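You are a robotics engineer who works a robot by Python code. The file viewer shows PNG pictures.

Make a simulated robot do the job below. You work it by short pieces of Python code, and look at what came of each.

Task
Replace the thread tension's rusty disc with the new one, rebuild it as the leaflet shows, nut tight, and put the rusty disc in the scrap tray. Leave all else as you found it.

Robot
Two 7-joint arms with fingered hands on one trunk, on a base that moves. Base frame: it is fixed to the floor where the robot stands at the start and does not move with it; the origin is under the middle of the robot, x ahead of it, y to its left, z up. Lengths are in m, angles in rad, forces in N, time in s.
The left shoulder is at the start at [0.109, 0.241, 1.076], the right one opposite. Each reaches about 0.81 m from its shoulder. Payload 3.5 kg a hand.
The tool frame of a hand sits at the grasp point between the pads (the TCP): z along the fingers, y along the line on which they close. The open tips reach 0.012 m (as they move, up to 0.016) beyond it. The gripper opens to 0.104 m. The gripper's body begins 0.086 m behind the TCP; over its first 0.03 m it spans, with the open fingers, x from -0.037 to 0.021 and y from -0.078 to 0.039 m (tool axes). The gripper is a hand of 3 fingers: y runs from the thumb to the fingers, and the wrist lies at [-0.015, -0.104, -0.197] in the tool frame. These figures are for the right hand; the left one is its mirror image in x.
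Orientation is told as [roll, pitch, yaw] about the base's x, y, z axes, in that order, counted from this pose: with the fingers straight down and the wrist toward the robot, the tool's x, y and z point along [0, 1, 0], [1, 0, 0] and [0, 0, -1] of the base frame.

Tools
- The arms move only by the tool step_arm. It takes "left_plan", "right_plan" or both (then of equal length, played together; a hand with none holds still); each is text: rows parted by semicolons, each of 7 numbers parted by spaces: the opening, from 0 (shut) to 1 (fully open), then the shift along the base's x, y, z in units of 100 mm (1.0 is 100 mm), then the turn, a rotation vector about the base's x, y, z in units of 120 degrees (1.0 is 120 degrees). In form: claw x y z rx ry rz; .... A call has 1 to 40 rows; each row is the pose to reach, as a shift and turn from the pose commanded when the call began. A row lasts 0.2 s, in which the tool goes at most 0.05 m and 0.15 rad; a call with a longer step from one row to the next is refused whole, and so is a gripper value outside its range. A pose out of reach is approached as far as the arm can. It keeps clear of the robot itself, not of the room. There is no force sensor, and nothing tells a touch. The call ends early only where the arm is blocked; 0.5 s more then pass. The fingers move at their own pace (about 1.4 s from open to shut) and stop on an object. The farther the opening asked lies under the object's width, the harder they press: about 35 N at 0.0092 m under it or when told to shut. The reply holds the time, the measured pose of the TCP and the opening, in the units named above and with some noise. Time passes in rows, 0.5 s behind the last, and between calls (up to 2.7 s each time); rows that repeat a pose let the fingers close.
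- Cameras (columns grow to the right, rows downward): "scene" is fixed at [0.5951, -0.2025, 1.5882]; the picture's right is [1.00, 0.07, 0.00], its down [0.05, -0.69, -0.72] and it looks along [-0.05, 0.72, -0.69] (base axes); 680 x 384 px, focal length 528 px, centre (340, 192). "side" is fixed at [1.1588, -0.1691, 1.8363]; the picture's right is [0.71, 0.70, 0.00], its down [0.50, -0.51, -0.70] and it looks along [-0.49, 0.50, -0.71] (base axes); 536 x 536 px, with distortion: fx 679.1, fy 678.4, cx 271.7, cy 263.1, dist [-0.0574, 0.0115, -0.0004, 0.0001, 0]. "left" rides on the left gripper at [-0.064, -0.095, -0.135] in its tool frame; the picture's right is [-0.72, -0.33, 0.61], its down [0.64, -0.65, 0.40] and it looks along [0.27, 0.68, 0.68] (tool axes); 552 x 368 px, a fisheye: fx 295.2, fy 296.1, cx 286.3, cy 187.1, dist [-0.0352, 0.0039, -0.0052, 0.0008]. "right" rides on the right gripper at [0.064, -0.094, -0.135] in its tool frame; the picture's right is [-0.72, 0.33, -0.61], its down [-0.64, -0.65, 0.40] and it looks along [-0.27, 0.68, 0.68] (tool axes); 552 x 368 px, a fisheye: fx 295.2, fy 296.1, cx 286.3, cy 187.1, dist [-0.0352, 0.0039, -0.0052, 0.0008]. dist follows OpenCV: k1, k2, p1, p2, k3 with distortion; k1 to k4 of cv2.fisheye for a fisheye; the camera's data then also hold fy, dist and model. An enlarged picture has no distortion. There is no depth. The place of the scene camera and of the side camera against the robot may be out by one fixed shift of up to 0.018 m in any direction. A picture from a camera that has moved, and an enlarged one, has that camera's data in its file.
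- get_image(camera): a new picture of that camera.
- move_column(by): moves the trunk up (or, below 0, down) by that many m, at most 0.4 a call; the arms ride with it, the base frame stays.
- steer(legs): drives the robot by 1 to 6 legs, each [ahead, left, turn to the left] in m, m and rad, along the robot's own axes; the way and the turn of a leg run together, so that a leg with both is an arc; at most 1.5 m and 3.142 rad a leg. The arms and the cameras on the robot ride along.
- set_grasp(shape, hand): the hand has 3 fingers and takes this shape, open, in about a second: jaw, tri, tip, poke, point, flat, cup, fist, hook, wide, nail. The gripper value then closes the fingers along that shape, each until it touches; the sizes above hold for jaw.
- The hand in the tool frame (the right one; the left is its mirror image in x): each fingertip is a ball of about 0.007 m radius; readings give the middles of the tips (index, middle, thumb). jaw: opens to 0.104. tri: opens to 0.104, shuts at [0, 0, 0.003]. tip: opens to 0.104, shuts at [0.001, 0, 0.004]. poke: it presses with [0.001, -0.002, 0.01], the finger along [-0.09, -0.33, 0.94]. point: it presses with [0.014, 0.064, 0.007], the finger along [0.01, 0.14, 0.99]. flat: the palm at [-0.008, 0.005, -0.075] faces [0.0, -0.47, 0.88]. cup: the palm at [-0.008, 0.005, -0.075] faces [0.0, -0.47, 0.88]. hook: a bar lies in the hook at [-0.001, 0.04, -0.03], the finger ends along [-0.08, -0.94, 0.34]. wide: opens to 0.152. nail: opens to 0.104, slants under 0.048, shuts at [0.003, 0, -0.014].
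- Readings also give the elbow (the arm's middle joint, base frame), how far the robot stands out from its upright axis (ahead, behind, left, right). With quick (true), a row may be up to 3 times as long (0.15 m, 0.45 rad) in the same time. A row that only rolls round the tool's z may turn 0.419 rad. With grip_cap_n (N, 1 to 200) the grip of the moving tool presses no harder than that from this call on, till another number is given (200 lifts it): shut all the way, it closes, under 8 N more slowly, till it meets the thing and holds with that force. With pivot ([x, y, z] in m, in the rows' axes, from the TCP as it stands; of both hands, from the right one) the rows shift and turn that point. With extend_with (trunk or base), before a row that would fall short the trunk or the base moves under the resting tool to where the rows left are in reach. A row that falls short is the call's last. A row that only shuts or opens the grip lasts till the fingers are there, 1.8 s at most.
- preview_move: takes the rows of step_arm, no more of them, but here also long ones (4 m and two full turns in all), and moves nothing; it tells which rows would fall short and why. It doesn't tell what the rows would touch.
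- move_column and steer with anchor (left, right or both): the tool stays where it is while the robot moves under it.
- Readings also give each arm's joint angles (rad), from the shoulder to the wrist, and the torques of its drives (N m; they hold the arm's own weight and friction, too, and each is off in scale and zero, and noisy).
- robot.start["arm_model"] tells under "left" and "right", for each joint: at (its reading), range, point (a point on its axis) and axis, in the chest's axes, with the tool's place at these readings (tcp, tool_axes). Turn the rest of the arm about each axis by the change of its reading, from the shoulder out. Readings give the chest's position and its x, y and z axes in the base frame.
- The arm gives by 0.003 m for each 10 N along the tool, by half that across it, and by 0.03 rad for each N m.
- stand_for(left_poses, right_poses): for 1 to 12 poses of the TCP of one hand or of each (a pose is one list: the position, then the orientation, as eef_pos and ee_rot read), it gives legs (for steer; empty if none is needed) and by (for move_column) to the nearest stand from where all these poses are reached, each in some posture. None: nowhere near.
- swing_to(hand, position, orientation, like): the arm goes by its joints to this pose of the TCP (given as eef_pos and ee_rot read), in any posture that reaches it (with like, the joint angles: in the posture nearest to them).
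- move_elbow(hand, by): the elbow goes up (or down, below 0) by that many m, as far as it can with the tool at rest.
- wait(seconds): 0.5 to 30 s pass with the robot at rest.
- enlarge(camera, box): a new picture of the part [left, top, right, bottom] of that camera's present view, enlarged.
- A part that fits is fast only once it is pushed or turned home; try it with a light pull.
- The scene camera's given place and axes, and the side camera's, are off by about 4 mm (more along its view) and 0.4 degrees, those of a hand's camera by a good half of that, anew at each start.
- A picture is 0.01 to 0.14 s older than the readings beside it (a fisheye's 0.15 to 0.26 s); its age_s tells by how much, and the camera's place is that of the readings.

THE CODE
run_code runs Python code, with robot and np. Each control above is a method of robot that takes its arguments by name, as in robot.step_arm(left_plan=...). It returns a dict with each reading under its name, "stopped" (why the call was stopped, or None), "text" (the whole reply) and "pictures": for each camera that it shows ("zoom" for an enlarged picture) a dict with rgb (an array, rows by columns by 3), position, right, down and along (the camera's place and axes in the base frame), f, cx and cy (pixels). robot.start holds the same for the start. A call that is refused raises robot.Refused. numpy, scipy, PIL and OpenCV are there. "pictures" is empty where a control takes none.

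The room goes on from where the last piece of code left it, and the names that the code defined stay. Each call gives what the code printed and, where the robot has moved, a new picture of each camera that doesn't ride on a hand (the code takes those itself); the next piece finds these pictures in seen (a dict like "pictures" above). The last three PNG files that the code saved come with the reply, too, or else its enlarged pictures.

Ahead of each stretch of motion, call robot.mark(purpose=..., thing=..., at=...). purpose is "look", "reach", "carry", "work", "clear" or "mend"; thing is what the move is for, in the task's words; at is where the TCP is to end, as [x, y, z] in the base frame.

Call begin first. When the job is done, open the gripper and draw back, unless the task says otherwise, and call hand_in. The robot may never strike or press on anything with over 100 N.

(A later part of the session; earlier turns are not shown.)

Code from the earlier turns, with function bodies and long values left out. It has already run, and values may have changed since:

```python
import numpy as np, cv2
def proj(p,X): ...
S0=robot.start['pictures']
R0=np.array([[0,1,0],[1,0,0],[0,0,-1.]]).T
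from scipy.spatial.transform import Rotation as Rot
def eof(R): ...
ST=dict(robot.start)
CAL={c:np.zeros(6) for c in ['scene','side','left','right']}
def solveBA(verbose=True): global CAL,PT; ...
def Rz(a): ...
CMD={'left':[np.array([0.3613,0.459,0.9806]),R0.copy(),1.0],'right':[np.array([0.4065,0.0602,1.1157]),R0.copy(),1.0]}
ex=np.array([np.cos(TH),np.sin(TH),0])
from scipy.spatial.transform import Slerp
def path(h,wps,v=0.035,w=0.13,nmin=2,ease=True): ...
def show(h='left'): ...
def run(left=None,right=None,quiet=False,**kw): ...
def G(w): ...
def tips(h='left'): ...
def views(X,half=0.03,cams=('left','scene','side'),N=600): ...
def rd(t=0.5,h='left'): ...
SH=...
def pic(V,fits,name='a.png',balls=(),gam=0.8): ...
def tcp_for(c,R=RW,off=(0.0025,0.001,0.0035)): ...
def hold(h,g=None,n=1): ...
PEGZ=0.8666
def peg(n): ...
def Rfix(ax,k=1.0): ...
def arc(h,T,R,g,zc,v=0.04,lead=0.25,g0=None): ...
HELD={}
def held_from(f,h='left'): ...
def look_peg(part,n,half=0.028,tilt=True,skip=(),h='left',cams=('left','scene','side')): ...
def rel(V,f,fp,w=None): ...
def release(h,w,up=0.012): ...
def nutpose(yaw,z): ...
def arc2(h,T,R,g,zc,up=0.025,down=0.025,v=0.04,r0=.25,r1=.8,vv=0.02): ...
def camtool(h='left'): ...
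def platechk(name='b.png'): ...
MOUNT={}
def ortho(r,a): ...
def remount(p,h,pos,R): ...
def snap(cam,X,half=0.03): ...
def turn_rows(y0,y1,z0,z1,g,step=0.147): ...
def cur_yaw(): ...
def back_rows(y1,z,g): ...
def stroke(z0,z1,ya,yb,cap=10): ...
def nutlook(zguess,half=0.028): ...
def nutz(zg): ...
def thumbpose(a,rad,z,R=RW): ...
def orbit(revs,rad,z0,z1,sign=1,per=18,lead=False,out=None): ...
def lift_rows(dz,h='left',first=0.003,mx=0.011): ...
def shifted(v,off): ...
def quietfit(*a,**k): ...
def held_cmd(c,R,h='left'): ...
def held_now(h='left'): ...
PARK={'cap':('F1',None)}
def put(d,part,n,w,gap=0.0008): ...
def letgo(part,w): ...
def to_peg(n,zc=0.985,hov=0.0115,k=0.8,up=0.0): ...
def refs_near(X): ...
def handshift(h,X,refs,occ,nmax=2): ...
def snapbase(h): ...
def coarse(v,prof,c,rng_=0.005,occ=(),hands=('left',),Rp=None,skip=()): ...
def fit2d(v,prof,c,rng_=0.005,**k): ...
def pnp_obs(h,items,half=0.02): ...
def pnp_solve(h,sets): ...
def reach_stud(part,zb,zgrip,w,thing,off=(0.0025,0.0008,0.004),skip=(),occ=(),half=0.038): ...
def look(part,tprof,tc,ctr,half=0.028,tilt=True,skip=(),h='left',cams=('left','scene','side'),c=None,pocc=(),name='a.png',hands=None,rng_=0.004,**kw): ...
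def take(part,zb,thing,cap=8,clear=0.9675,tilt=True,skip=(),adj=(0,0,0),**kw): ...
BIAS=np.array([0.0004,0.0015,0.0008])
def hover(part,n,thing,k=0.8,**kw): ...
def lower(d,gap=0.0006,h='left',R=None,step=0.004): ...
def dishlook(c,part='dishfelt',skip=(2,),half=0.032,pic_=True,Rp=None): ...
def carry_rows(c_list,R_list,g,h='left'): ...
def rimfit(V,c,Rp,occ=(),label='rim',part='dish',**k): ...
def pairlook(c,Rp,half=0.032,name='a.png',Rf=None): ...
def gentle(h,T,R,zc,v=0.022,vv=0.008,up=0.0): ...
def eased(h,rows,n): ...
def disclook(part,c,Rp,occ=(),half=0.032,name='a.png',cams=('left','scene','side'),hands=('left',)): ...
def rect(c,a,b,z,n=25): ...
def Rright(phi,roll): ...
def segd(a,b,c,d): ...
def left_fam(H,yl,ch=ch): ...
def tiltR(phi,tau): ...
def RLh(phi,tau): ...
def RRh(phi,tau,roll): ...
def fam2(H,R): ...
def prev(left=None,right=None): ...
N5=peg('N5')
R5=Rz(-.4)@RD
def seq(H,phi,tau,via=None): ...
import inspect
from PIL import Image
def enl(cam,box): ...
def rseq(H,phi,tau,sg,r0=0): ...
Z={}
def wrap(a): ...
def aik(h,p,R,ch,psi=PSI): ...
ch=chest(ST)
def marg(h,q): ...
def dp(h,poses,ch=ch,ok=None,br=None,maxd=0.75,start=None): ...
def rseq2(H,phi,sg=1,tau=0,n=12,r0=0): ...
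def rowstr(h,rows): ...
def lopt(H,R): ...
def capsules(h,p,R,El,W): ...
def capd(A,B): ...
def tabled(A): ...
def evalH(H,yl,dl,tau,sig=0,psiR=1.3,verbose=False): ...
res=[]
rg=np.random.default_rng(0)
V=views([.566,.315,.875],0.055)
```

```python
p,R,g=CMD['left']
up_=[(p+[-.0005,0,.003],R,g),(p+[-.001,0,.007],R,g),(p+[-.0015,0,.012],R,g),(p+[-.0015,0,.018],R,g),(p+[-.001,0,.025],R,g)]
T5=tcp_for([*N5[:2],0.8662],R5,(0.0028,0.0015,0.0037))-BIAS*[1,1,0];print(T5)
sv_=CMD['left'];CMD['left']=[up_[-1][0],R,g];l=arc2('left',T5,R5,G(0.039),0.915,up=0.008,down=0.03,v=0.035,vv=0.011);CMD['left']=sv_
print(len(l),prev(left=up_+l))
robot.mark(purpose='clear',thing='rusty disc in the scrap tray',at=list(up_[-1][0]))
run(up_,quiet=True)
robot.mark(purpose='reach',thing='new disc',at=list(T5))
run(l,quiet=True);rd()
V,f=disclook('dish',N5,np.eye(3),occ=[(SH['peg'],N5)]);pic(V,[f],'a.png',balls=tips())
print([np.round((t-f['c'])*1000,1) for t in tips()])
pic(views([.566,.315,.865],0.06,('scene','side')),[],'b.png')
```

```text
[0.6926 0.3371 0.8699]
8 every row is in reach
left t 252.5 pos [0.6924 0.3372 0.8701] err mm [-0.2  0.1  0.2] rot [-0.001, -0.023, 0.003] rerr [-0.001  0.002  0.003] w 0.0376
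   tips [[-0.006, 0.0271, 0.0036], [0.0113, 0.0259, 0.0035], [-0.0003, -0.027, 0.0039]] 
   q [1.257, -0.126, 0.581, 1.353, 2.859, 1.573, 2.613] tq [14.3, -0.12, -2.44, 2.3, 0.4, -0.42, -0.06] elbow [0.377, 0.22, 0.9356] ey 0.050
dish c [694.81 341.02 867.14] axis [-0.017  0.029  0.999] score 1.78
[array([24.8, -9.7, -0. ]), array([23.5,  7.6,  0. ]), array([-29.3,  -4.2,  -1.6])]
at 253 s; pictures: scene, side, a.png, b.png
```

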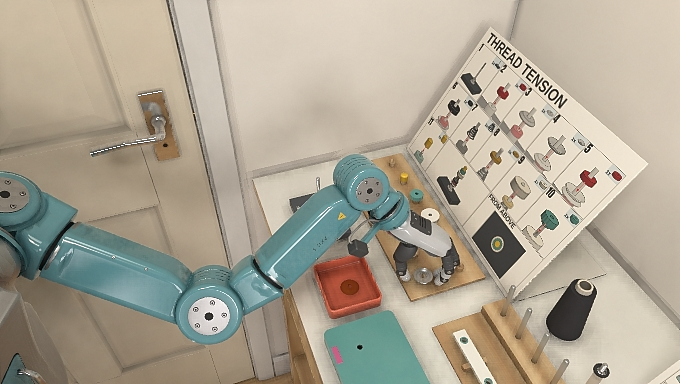

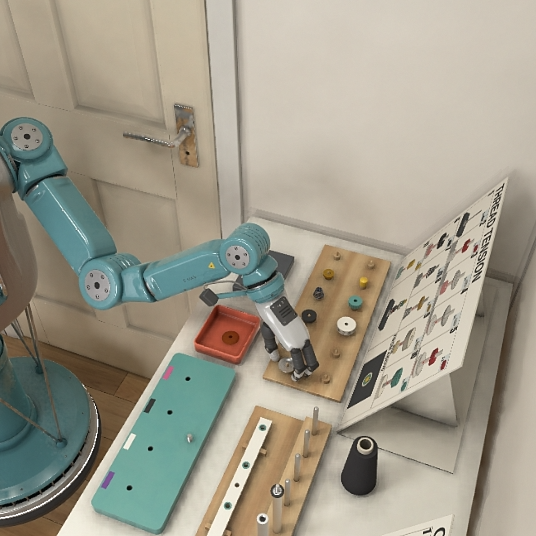

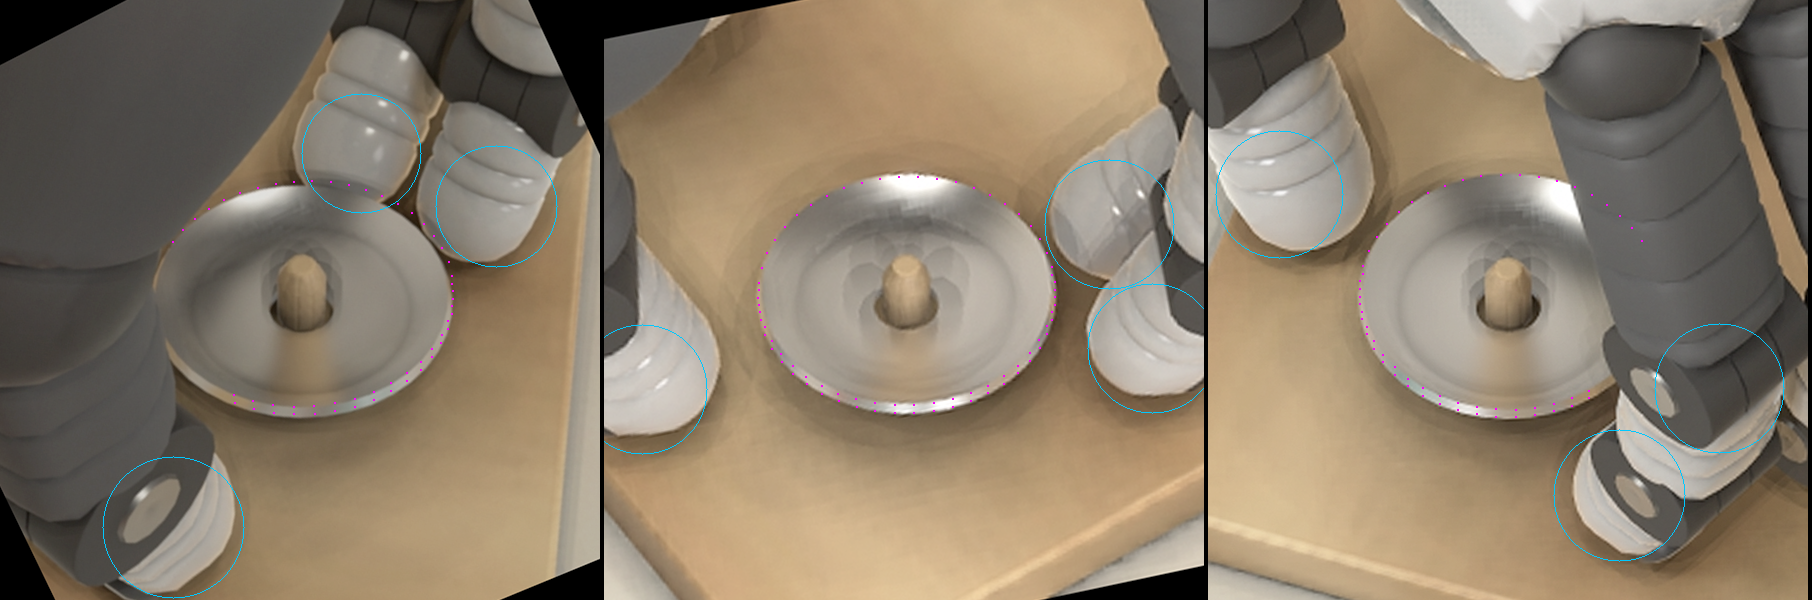

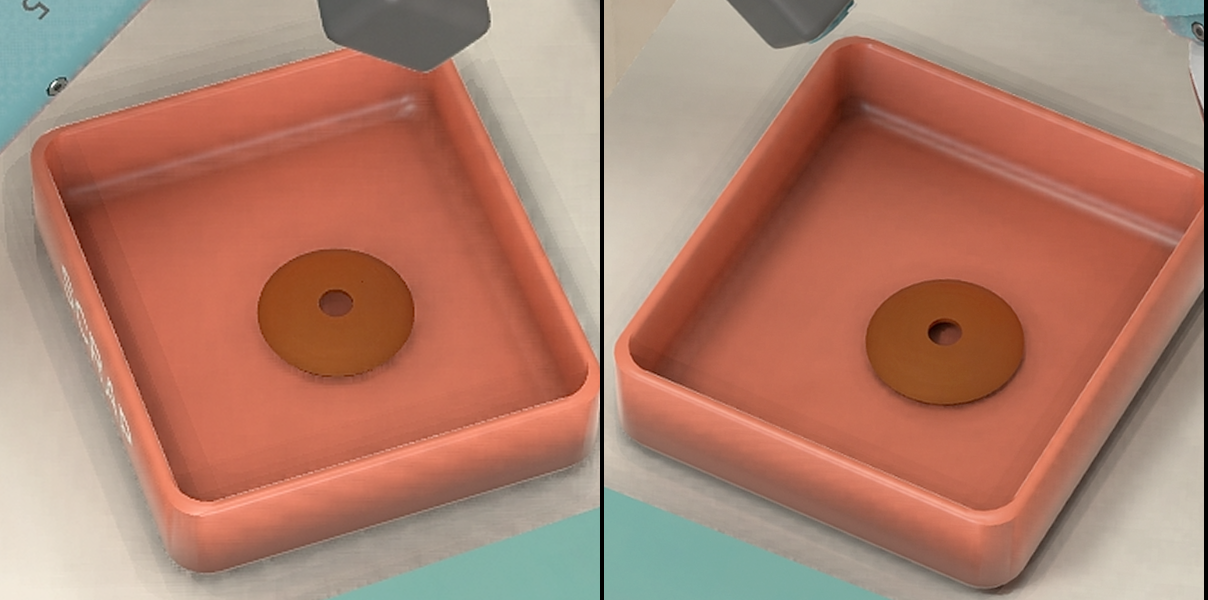

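```python
H=np.array([.69,.20,1.048]);YL=-.55;PHI=YL+1.42
robot.mark(purpose='reach',thing='new disc (right hand, to turn it over)',at=list(H))
r=robot.set_grasp(shape='tip',hand='right');ST.update(r);show('right');print(r['text'][:900])
p=robot.get_image(camera='right')['pictures']['right'];Image.fromarray(p['rgb']).resize((1104,736)).save('a.png')
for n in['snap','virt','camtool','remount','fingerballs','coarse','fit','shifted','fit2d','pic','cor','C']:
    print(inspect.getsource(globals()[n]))
```

```text
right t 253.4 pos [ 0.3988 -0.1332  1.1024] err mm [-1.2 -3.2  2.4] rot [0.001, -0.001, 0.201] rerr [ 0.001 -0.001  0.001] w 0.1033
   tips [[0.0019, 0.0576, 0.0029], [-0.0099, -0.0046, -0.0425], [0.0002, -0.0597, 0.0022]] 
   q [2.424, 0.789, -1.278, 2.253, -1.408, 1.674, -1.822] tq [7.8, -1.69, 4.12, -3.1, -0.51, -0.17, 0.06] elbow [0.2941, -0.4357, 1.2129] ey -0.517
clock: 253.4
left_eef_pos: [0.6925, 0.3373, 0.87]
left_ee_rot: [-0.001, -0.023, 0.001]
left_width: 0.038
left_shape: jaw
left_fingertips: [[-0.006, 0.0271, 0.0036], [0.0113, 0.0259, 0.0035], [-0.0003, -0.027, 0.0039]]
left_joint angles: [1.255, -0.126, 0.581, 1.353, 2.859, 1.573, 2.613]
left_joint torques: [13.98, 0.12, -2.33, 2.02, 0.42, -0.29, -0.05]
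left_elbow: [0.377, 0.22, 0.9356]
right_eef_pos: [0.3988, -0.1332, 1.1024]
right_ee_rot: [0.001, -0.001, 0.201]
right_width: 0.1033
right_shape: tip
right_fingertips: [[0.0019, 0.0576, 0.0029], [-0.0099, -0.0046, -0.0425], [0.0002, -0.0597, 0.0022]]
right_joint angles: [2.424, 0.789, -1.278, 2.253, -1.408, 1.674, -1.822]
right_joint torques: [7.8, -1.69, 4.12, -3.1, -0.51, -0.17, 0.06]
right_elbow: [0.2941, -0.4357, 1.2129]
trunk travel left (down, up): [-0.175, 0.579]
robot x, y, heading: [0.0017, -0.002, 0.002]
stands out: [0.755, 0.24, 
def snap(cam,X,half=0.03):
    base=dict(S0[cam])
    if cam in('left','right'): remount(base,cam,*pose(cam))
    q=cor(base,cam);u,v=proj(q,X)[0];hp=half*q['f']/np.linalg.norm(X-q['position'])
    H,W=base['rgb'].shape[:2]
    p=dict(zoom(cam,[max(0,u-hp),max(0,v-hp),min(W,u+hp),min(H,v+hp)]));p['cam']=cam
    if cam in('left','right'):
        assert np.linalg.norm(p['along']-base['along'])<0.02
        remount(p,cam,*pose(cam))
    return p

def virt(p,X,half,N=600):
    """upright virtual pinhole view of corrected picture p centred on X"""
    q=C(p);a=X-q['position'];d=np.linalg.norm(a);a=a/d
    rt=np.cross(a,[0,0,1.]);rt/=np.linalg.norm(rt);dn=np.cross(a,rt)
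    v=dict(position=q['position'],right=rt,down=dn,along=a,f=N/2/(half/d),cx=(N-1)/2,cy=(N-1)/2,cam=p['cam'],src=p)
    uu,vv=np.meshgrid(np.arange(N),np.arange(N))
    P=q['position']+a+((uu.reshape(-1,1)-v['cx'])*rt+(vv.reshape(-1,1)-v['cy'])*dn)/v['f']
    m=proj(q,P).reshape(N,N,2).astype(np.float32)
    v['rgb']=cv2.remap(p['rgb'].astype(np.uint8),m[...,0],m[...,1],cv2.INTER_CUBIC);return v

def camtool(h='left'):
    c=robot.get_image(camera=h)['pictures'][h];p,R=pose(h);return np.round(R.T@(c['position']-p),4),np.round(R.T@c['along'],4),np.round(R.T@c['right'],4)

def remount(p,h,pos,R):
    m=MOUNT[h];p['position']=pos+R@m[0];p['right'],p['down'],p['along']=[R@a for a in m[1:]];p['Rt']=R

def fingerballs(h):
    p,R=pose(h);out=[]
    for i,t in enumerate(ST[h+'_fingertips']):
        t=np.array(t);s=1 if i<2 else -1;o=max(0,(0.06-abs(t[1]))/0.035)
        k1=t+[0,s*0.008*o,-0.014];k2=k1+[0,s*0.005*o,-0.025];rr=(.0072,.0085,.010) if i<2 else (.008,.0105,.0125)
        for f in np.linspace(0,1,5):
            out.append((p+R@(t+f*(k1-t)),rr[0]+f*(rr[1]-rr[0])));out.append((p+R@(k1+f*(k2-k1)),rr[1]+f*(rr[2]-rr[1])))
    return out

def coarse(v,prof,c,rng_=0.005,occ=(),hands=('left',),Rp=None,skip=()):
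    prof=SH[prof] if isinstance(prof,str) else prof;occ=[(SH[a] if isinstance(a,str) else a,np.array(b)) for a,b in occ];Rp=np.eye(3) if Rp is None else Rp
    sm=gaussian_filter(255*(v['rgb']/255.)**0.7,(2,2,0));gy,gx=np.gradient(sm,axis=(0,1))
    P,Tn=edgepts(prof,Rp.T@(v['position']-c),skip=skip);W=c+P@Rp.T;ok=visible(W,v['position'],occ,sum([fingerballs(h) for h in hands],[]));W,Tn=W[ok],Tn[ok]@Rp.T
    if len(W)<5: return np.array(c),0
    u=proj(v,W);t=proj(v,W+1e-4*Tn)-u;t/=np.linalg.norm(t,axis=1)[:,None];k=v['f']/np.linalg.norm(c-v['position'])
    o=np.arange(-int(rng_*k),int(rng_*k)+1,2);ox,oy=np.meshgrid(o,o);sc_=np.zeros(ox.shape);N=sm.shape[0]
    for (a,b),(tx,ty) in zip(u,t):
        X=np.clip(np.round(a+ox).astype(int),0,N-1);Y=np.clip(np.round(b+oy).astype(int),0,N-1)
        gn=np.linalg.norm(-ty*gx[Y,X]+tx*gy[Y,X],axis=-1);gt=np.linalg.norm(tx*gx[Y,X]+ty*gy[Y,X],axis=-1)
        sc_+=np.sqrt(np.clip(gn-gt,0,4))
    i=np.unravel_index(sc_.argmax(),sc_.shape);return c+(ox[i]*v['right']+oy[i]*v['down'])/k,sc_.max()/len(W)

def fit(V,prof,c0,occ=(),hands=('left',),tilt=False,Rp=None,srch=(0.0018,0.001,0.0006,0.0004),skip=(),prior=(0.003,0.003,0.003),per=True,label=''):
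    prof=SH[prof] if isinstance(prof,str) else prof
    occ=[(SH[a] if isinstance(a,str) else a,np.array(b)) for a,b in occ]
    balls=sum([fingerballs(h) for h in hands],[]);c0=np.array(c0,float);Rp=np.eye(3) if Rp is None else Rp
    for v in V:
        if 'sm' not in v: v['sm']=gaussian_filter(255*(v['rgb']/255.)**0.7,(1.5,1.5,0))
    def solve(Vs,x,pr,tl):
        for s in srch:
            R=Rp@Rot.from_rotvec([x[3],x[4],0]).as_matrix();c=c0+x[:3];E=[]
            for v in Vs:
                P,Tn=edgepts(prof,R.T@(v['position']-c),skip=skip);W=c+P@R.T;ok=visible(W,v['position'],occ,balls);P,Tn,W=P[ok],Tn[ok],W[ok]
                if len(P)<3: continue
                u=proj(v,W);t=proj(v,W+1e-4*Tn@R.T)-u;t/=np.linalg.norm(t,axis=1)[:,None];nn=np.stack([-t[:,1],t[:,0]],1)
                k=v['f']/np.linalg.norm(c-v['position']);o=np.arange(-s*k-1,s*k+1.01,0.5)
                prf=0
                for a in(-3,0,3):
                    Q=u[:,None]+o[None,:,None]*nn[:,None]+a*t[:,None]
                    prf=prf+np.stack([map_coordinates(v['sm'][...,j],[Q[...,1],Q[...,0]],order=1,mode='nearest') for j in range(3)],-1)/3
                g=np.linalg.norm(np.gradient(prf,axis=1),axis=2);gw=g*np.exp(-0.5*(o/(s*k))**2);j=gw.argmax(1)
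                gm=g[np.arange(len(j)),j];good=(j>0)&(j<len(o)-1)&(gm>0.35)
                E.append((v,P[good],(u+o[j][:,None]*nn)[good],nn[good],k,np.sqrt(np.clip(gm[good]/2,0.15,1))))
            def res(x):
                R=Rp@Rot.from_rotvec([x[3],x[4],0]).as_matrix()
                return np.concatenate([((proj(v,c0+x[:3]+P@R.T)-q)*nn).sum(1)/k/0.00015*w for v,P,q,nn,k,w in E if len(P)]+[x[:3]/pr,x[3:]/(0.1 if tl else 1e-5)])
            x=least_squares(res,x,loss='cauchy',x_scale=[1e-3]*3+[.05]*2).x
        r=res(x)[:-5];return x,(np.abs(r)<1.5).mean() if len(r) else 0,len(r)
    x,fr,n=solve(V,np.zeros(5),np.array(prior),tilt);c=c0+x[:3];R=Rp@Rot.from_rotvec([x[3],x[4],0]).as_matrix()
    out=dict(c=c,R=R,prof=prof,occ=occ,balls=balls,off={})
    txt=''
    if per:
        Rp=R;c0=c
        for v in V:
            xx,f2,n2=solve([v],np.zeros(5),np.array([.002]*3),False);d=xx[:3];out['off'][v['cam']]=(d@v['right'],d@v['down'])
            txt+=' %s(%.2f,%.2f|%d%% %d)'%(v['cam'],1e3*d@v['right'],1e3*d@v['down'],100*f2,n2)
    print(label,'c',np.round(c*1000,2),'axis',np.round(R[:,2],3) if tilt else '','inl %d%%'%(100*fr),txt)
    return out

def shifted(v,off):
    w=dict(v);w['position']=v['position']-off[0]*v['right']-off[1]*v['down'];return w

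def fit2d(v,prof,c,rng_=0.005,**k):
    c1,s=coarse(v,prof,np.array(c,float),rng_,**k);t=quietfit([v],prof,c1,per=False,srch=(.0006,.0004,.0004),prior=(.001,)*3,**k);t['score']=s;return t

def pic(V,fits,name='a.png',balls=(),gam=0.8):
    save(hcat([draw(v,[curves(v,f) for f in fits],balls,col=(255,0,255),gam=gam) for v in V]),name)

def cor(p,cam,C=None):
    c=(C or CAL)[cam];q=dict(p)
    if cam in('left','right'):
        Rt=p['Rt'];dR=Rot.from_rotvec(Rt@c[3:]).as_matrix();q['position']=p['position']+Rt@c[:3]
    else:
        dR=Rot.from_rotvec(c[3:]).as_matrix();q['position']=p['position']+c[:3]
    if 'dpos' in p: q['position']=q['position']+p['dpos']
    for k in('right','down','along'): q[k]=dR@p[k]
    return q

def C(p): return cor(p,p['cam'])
at 253 s; pictures: scene, side, a.png
```

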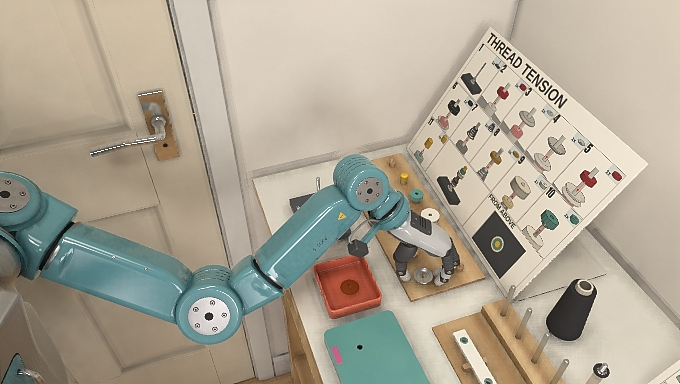

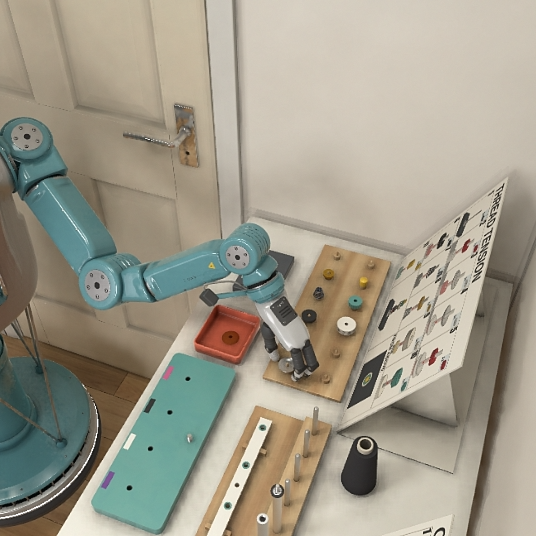

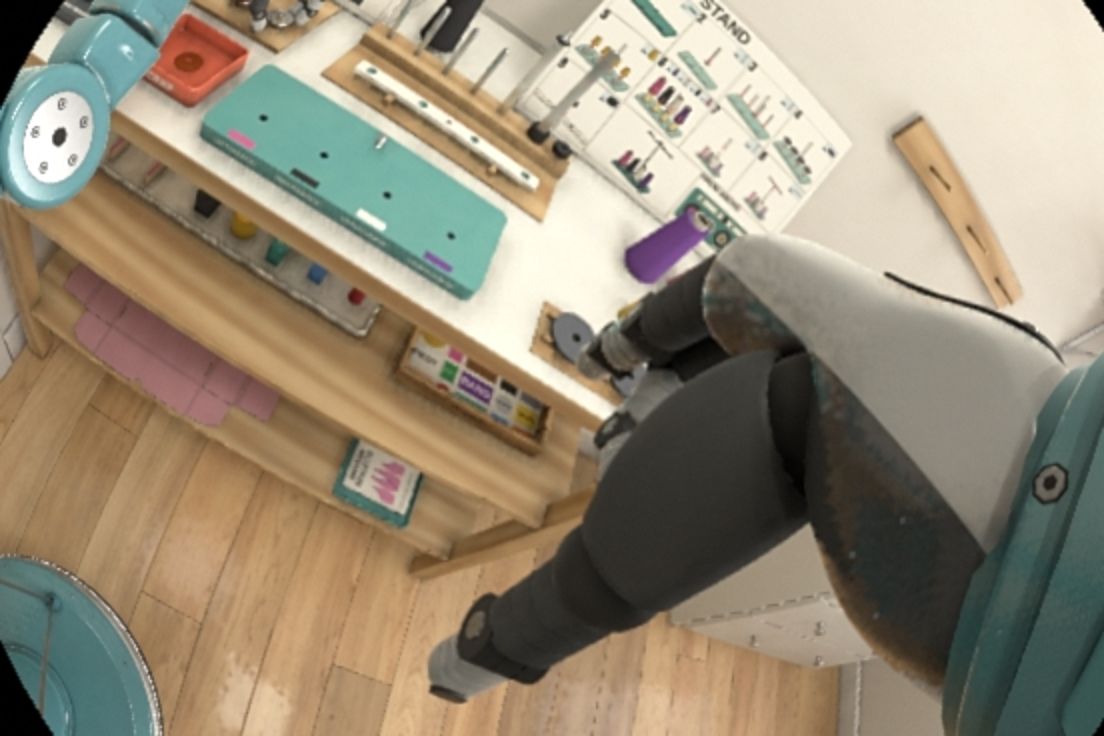

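```python
print(CAL.keys(),MOUNT.keys(),S0.keys())
p,R,g=CMD['left'];p=p+[.0008,.0008,0]
robot.mark(purpose='reach',thing='new disc',at=list(p))
run([(p,R,G(.033)),(p,R,G(.023)),(p,R,G(.023))],quiet=True,grip_cap_n=1);print(ST['left_width'],ST['left_fingertips'])
l=lift_rows(0.022,first=.002,mx=.007)
robot.mark(purpose='carry',thing='new disc off its peg',at=list(l[-1][0]))
run(l,quiet=True);rd()
V,f=disclook('dish',N5+[0,0,.023],np.eye(3));pic(V,[f],'a.png',balls=tips());held_cmd(f['c'],f['R'])
print([np.round((t-f['c'])*1000,1) for t in tips()])
```

```text
dict_keys(['scene', 'side', 'left', 'right']) dict_keys(['left', 'right']) dict_keys(['scene', 'right', 'left', 'side'])
0.0377 [[-0.0059, 0.024, 0.0036], [0.0109, 0.0253, 0.0039], [-0.0001, -0.0275, 0.0026]]
left t 261.1 pos [0.6931 0.3379 0.8924] err mm [-0.3  0.   0.5] rot [-0.001, -0.023, 0.001] rerr [-0.001  0.002  0.001] w 0.0226
   tips [[-0.006, 0.0173, 0.0049], [0.0108, 0.018, 0.0049], [-0.0011, -0.0198, 0.0027]] 
   q [1.292, -0.11, 0.56, 1.353, 2.859, 1.616, 2.628] tq [15.61, 0.78, -2.93, 3.1, 0.45, -0.65, -0.08] elbow [0.3818, 0.2217, 0.9424] ey 0.050
dish c [694.45 341.25 891.83] axis [0.074 0.015 0.997] score 0.42
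  in tool [3.37 1.07 0.06] [ 0.016  0.098 -0.995]
[array([16.1, -9.3, -3.9]), array([16.8,  7.5, -3.9]), array([-21.1,  -4.5,  -2.6])]
at 261 s; pictures: scene, side, a.png
```

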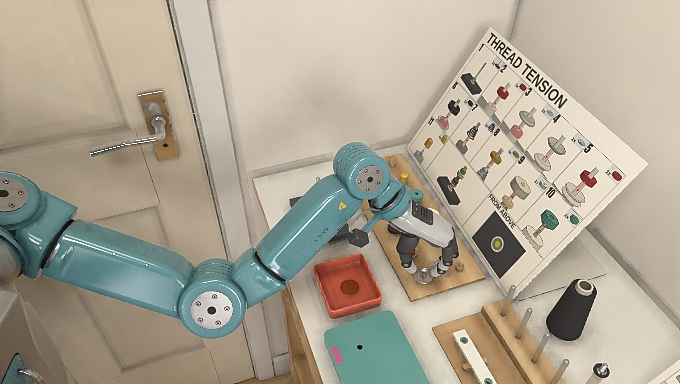

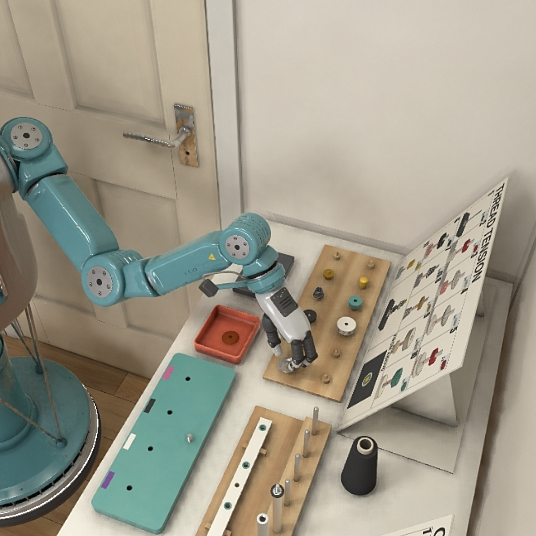

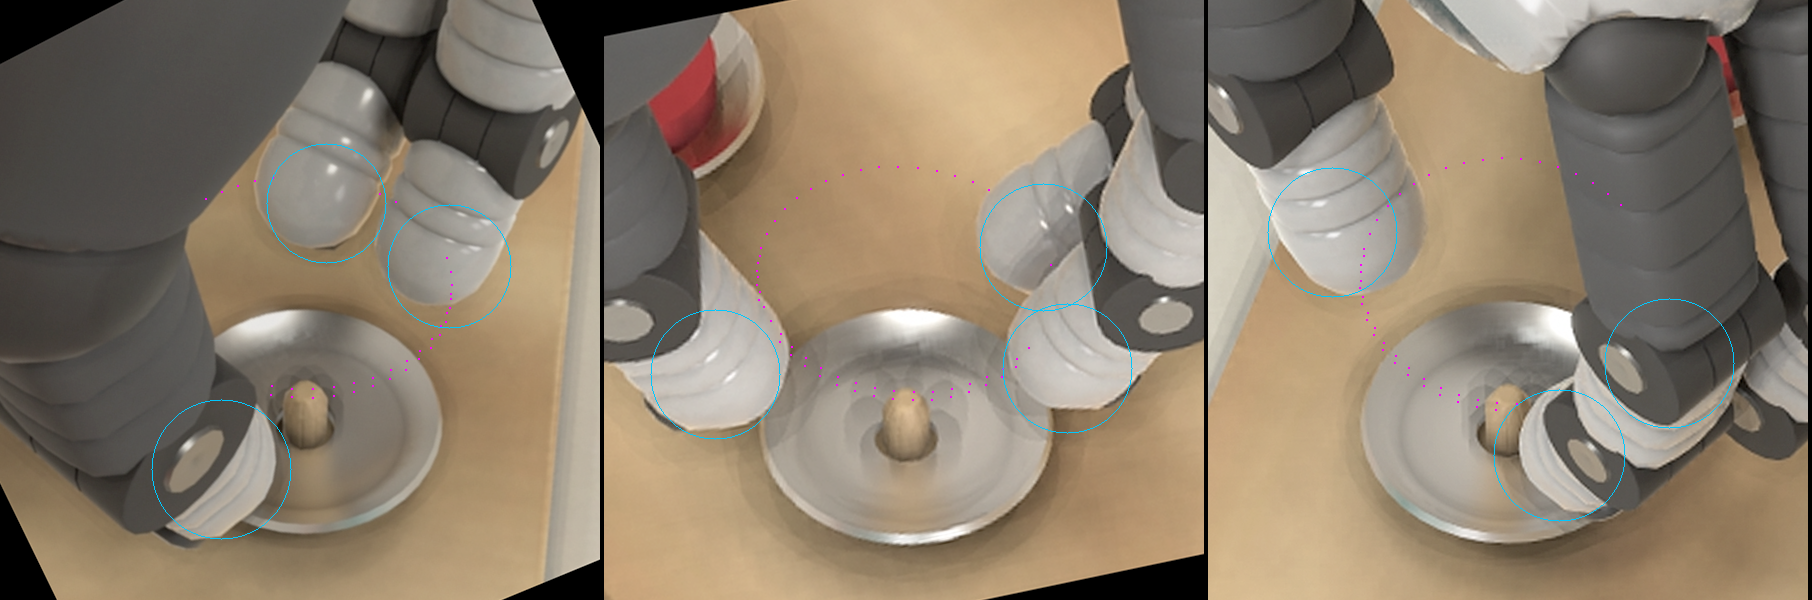

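```python
R5b=Rot.from_euler('y',0.015).as_matrix()@R5;print(eof(R5b))
p,R,g=CMD['left'];T=np.array([0.6934,0.3382,0.8716])
robot.mark(purpose='mend',thing='new disc',at=list(T))
l=[(p,R5b,G(.037))]+[(T+[0,0,dz],R5b,G(.037)) for dz in(.014,.007,.0025,0)]
run(l,quiet=True,grip_cap_n=1);show()
run(hold('left',G(.023)),quiet=True);show()
V,f=disclook('dish',N5,np.eye(3),occ=[(SH['peg'],N5)]);pic(V,[f],'a.png',balls=tips())
print([np.round((t-f['c'])*1000,1) for t in tips()])
```

```text
[ 0.0003 -0.01   -0.    ]
left t 262.5 pos [0.6916 0.3381 0.872 ] err mm [-1.8 -0.1  0.4] rot [-0.003, -0.01, 0.004] rerr [-0.003 -0.     0.004] w 0.0357
   tips [[-0.006, 0.0251, 0.004], [0.0113, 0.0258, 0.0045], [-0.0003, -0.0266, 0.0033]] 
   q [1.262, -0.117, 0.578, 1.34, 2.859, 1.583, 2.618] tq [15.59, 0.3, -2.64, 2.99, 0.44, -0.64, -0.07] elbow [0.3758, 0.2231, 0.9379] ey 0.054
left t 263.6 pos [0.6918 0.3379 0.8721] err mm [-1.6 -0.3  0.5] rot [-0.003, -0.01, 0.002] rerr [-0.003 -0.     0.002] w 0.0249
   tips [[-0.0063, 0.0204, 0.0049], [0.0105, 0.0198, 0.0043], [-0.0003, -0.0216, 0.0028]] 
   q [1.262, -0.117, 0.578, 1.339, 2.859, 1.583, 2.618] tq [15.85, 0.88, -2.6, 3.39, 0.34, -0.51, -0.02] elbow [0.3758, 0.2231, 0.9379] ey 0.054
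dish c [693.93 341.49 866.76] axis [-0.029 -0.02   0.999] score 1.68
[array([18.3, -9.9,  0.7]), array([17.7,  6.9,  1.2]), array([-23.7,  -3.9,   2.3])]
at 264 s; pictures: scene, side, a.png
```

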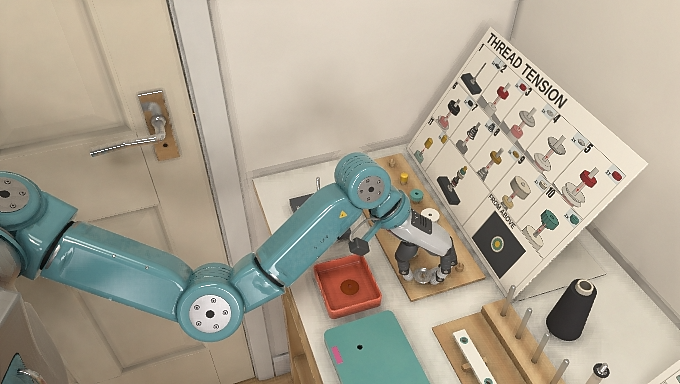

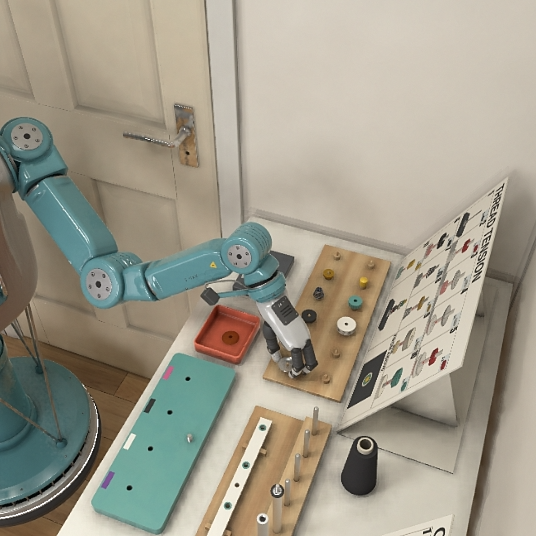

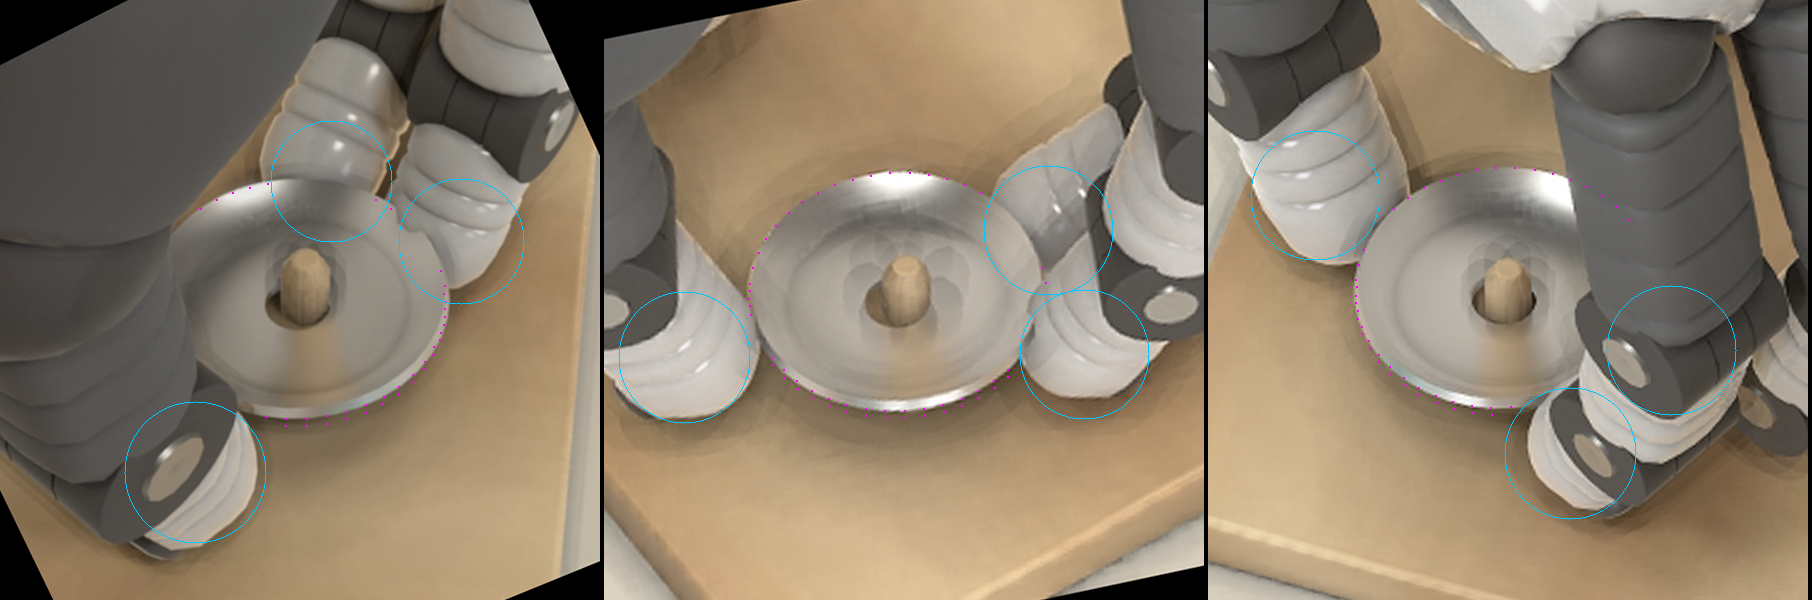

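```python
R5c=Rot.from_euler('y',-0.015).as_matrix()@R5;print(eof(R5c))
p,R,g=CMD['left'];p=p+[.0015,0,-.0007]
robot.mark(purpose='reach',thing='new disc',at=list(p))
run([(p,R5c,g),(p,R5c,g),(p,R5c,G(.0198))],quiet=True,grip_cap_n=1);show()
l=lift_rows(0.02,first=.002,mx=.007)
robot.mark(purpose='carry',thing='new disc off its peg',at=list(l[-1][0]))
run(l,quiet=True);rd()
V,f=disclook('dish',N5+[0,0,.021],np.eye(3));pic(V,[f],'a.png',balls=tips());held_cmd(f['c'],f['R'])
print([np.round((t-f['c'])*1000,1) for t in tips()])
```

```text
[ 0.0003 -0.04   -0.    ]
left t 264.9 pos [0.6939 0.3386 0.8712] err mm [-1.   0.4  0.3] rot [-0.001, -0.036, 0.0] rerr [-0.001  0.004 -0.   ] w 0.0234
   tips [[-0.0068, 0.0168, 0.0042], [0.0113, 0.0187, 0.0042], [-0.0003, -0.0216, 0.0028]] 
   q [1.25, -0.124, 0.583, 1.36, 2.869, 1.566, 2.609] tq [14.48, 0.56, -2.44, 2.2, 0.41, -0.6, -0.07] elbow [0.3744, 0.2203, 0.9341] ey 0.052
left t 266.7 pos [0.6953 0.3378 0.8922] err mm [ 0.4 -0.4  1.3] rot [-0.001, -0.037, 0.0] rerr [-0.001  0.003 -0.   ] w 0.0216
   tips [[-0.006, 0.0164, 0.0047], [0.0099, 0.017, 0.0033], [0.0001, -0.0177, 0.0032]] 
   q [1.29, -0.124, 0.581, 1.363, 2.85, 1.602, 2.611] tq [16.33, 1.46, -2.84, 2.91, 0.44, -0.64, -0.03] elbow [0.3827, 0.2161, 0.9458] ey 0.044
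dish c [694.76 342.85 887.16] axis [-0.036  0.105  0.994] score 0.55
  in tool [ 4.65 -0.29  3.74] [ 0.105  0.004 -0.994]
[array([ 17.1, -11.1,   1. ]), array([17.7,  4.8,  2.4]), array([-17. ,  -5. ,   1.2])]
at 267 s; pictures: scene, side, a.png
```

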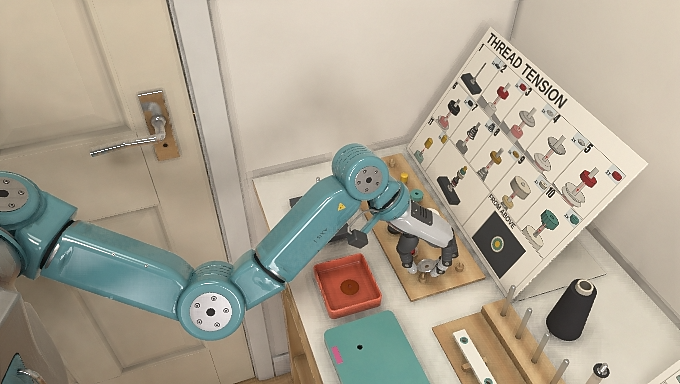

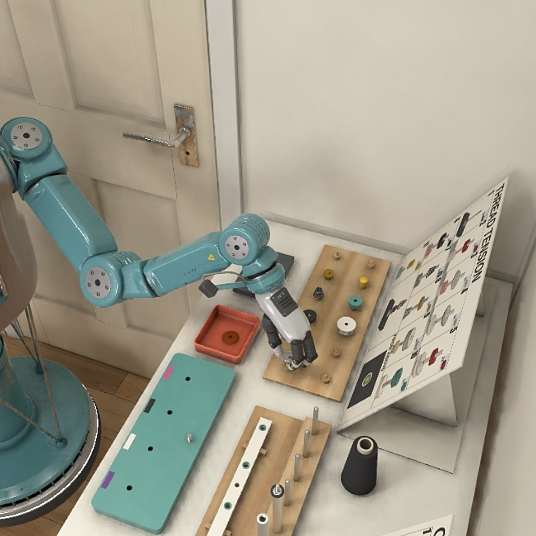

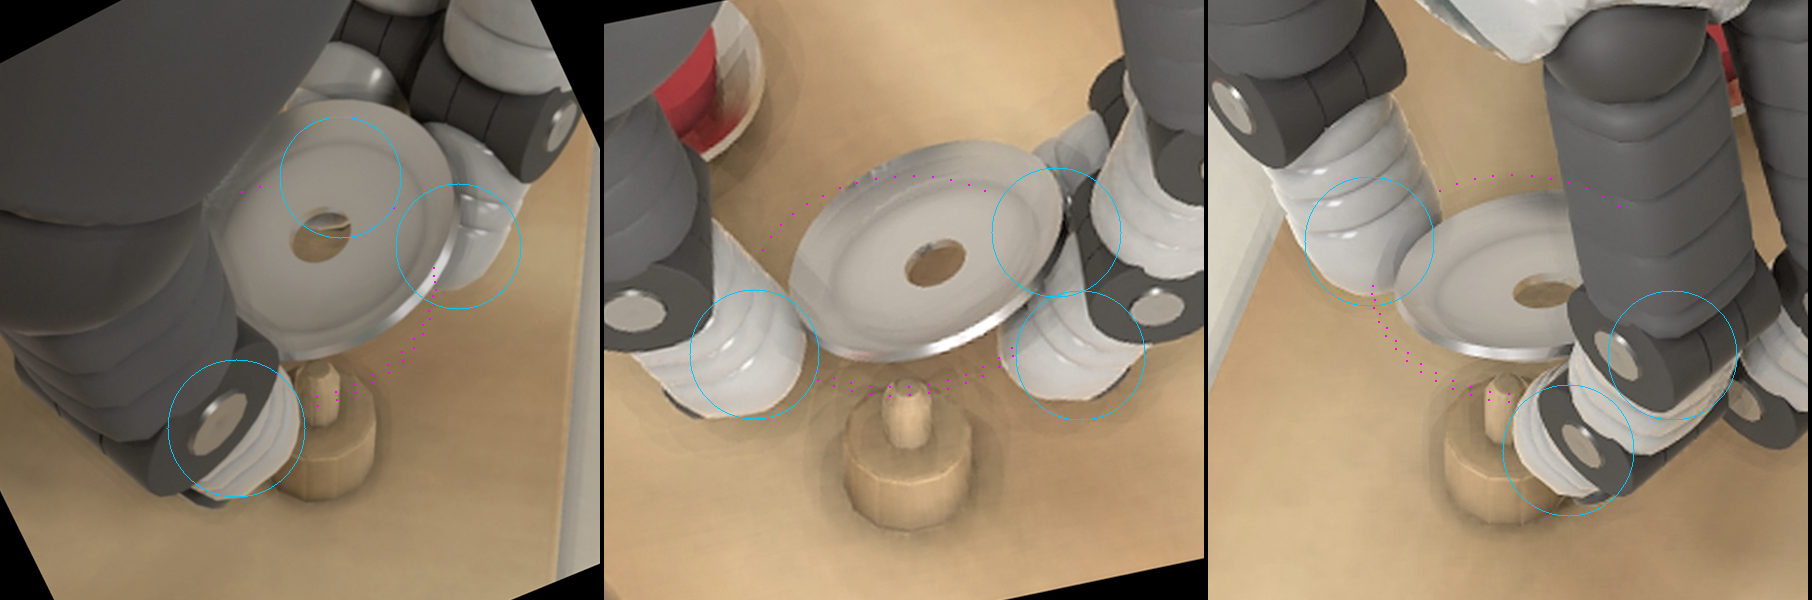

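```python
def tri2(V,uv):
    A=np.zeros((3,3));b=np.zeros(3)
    for v,(u,w) in zip(V,uv):
        d=v['along']+((u-v['cx'])*v['right']+(w-v['cy'])*v['down'])/v['f'];d/=np.linalg.norm(d);M=np.eye(3)-np.outer(d,d);A+=M;b+=M@v['position']
    return np.linalg.solve(A,b)
SH['dishh']=np.array([[3.5,0.9],[15.8,3.6],[15.8,2.3],[11.6,0]])/1000
hc=tri2(V[1:],[(331,264),(335,293)]);print(hc,proj(V[0],hc))
def widefit(V,c,part='dish',Rp=np.eye(3),span=.5,n=5,hands=('left',),occ=()):
    c=np.array(c);out=[]
    for a in np.linspace(-span,span,n):
        for b in np.linspace(-span,span,n):
            R=Rot.from_rotvec([a,b,0]).as_matrix()@Rp
            f=quietfit(V,part,c,Rp=R,tilt=True,per=False,srch=(.0015,.001,.0005),hands=hands,occ=occ,prior=(.001,)*3)
            out.append((np.mean([coarse(v,part,f['c'],0.00001,Rp=f['R'],hands=hands,occ=occ)[1] for v in V]),f))
    s,f=max(out,key=lambda x:x[0]);f=quietfit(V,part,f['c'],Rp=f['R'],tilt=True,per=False,srch=(.0006,.0004,.0004),hands=hands,occ=occ)
    print(part,'c',np.round(f['c']*1e3,2),'axis',np.round(f['R'][:,2],3),'score %.2f'%s);return f
f=widefit(V[1:],hc-[0,0,.0008]);pic(V,[f],'a.png',balls=tips());held_cmd(f['c'],f['R'])
print([np.round(f['R'].T@(t-f['c'])*1000,1) for t in tips()])
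```

```text
[0.6983 0.3429 0.8928] [[306.8254 251.9373]]
dish c [698.49 343.   891.97] axis [-0.327  0.204  0.923] score 1.66
  in tool [ 4.8   3.63 -0.93] [ 0.204 -0.29  -0.935]
[array([ 11.1,  -9.6, -10.2]), array([12.5,  5.7, -5.9]), array([-20.9,  -5.2,   2.4])]
at 267 s; pictures: a.png
```

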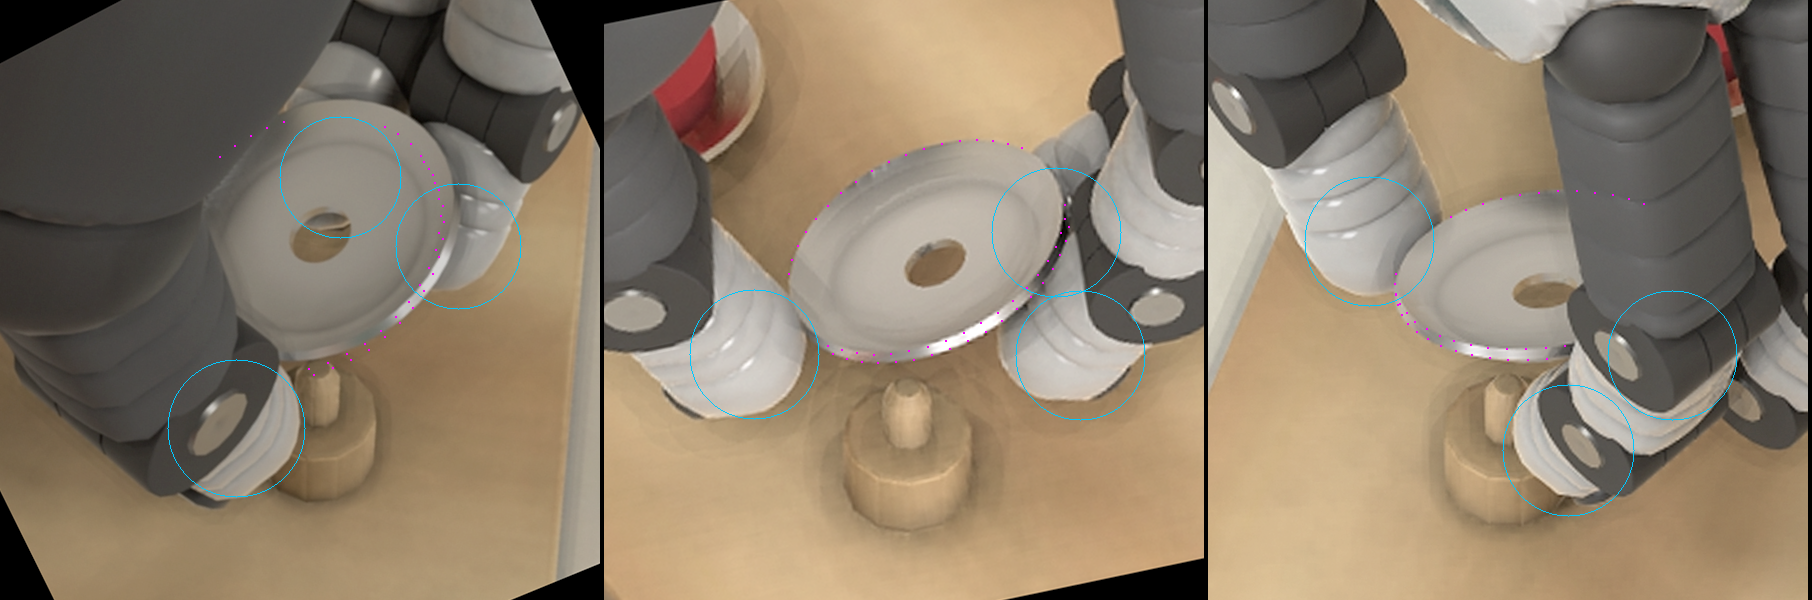

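```python
RLH=Rz(YL)@CMD['left'][1];TLH=H-RLH@HELD['left'][0];nH=RLH@HELD['left'][1];print(TLH,nH)
def Rpinch(n,phi):
    a=np.array([np.cos(phi),np.sin(phi),0]);z=a-(a@n)*n;z/=np.linalg.norm(z);y=-n;return np.stack([np.cross(y,z),y,z],1)
RG=Rpinch(nH,PHI);RE=Rright(PHI,np.pi)
def rollseq(Ra,Rb,n):
    """+ roll about the tool's z from Ra to Rb, the axis easing over"""
    w=Rot.from_rotvec(np.cross(Ra[:,2],Rb[:,2])/max(1e-9,np.linalg.norm(np.cross(Ra[:,2],Rb[:,2])))*np.arccos(np.clip(Ra[:,2]@Rb[:,2],-1,1)))
    M=(w.as_matrix()@Ra).T@Rb;ang=np.arctan2(M[1,0],M[0,0])%(2*np.pi)
    return [Rot.from_rotvec(w.as_rotvec()*t).as_matrix()@Ra@Rz(ang*t) for t in n],ang
o=aik('left',TLH,RLH,ch,np.linspace(-1.2,.6,25));m=np.where(o[0][1][:,4]>0,marg('left',o[0][1]),-9);print(np.round(m,2));i=np.where(m>0)[0][0]
A=capsules('left',TLH,RLH,o[1][i],o[2])
Rs,ang=rollseq(RG,RE,np.linspace(0,1,9));print(ang)
for R in Rs:
    p=H-0.011*R[:,2];s=''
    for ps in(.6,1.0,1.4):
        o=aik('right',p,R,ch,np.array([ps]));B=capsules('right',p,R,o[1][0],o[2]);s+=' | %s arms %.3f table %.3f'%(np.round(o[0][1,0,[1,3,4,5,6]],1),capd(A,B),tabled(B))
    print(s)
PG=H-0.06*RG[:,2];pr,Rr0,_=CMD['right']
rr=path('right',[((pr+PG)/2+[.02,-.03,.0],Slerp([0,1],Rot.from_matrix(np.array([Rr0,RG])))(.55).as_matrix(),.6),(PG,RG,G(.02))],v=.035,w=.115);print(len(rr),prev(right=rr))
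for p,R,g in rr[::2]:
    o=aik('right',p,R,ch,np.array([1.5]));print(np.round(p,3),np.round(o[0][1,0],2),np.round(o[2],3))
```

```text
[0.6844 0.1978 1.0469] [-0.1722  0.345   0.9227]
[-0.06 -0.04 -0.02  0.    0.03  0.06  0.09  0.02 -0.06 -0.13 -0.21 -9.   -9.   -9.   -9.   -9.   -9.   -9.   -9.   -9.   -9.   -9.   -9.   -9.   -9.  ]
3.507983453277494
 | [-0.4  1.  -2.8  1.4 -0.1] arms 0.013 table 0.186 | [-0.3  1.  -2.5  1.3  0.1] arms 0.013 table 0.186 | [-0.2  1.  -2.2  1.2  0.2] arms 0.013 table 0.186
 | [-0.4  0.9 -2.4  1.3  0.1] arms 0.043 table 0.190 | [-0.2  0.9 -2.1  1.2  0.2] arms 0.043 table 0.190 | [-0.2  0.9 -1.8  1.   0.3] arms 0.043 table 0.190
 | [-0.3  0.8 -2.1  1.2  0.3] arms 0.058 table 0.188 | [-0.2  0.8 -1.8  1.1  0.3] arms 0.058 table 0.188 | [-0.1  0.8 -1.4  0.9  0.3] arms 0.058 table 0.188
 | [-0.2  0.8 -1.7  1.1  0.4] arms 0.069 table 0.169 | [-0.1  0.8 -1.4  1.   0.4] arms 0.069 table 0.169 | [-0.1  0.8 -1.   0.8  0.3] arms 0.069 table 0.169
 | [-0.2  0.7 -1.4  1.   0.4] arms 0.082 table 0.118 | [-0.1  0.7 -1.   0.9  0.4] arms 0.082 table 0.118 | [-0.1  0.7 -0.5  0.8  0.2] arms 0.082 table 0.118
 | [-0.2  0.7 -1.   0.9  0.5] arms 0.094 table 0.075 | [-0.1  0.7 -0.5  0.8  0.3] arms 0.094 table 0.075 | [-0.1  0.7 -0.   0.7  0.1] arms 0.094 table 0.075
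 | [-0.2  0.7 -0.6  0.7  0.5] arms 0.104 table 0.049 | [-0.1  0.7 -0.1  0.7  0.3] arms 0.104 table 0.049 | [-0.1  0.7  0.5  0.7  0. ] arms 0.104 table 0.049
 | [-0.2  0.8 -0.2  0.6  0.4] arms 0.111 table 0.043 | [-0.1  0.8  0.4  0.6  0.1] arms 0.111 table 0.043 | [-0.1  0.8  1.   0.7 -0.1] arms 0.111 table 0.043
 | [-0.2  0.9  0.5  0.5  0.2] arms 0.111 table 0.029 | [-0.1  0.9  1.   0.6 -0.1] arms 0.111 table 0.029 | [-0.1  0.9  1.4  0.8 -0.2] arms 0.111 table 0.029
27 every row is in reach
[ 0.407 -0.124  1.099] [ 2.26  0.73 -1.12  2.23 -1.48  1.78 -1.75] [ 0.309 -0.164  1.296]
[ 0.423 -0.112  1.097] [ 2.24  0.72 -1.16  2.19 -1.51  1.74 -1.64] [ 0.326 -0.16   1.293]
[ 0.439 -0.099  1.094] [ 2.22  0.71 -1.19  2.15 -1.54  1.7  -1.53] [ 0.344 -0.157  1.288]
[ 0.458 -0.084  1.091] [ 2.2   0.69 -1.22  2.11 -1.58  1.65 -1.39] [ 0.362 -0.152  1.282]
[ 0.479 -0.068  1.088] [ 2.17  0.67 -1.25  2.06 -1.61  1.6  -1.23] [ 0.381 -0.147  1.273]
[ 0.502 -0.05   1.085] [ 2.14  0.64 -1.27  2.01 -1.66  1.54 -1.06] [ 0.399 -0.139  1.263]
[ 0.525 -0.032  1.081] [ 2.11  0.6  -1.29  1.96 -1.71  1.48 -0.86] [ 0.417 -0.129  1.251]
[ 0.549 -0.009  1.077] [ 2.07  0.54 -1.31  1.91 -1.77  1.43 -0.65] [ 0.433 -0.114  1.238]
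[0.57  0.025 1.073] [ 2.03  0.44 -1.32  1.83 -1.85  1.39 -0.41] [ 0.445 -0.083  1.224]
[0.589 0.057 1.069] [ 2.    0.34 -1.34  1.75 -1.93  1.35 -0.2 ] [ 0.455 -0.052  1.211]
[0.606 0.086 1.065] [ 1.98  0.25 -1.35  1.66 -2.    1.32 -0.01] [ 0.464 -0.022  1.2  ]
[0.622 0.112 1.062] [ 1.96  0.15 -1.37  1.56 -2.05  1.29  0.15] [0.472 0.006 1.191]
[0.636 0.135 1.059] [ 1.95  0.06 -1.38  1.45 -2.1   1.26  0.29] [0.479 0.033 1.183]
[0.649 0.157 1.057] [ 1.94 -0.03 -1.39  1.33 -2.14  1.22  0.41] [0.486 0.06  1.176]
at 267 s; pictures: scene, side
```

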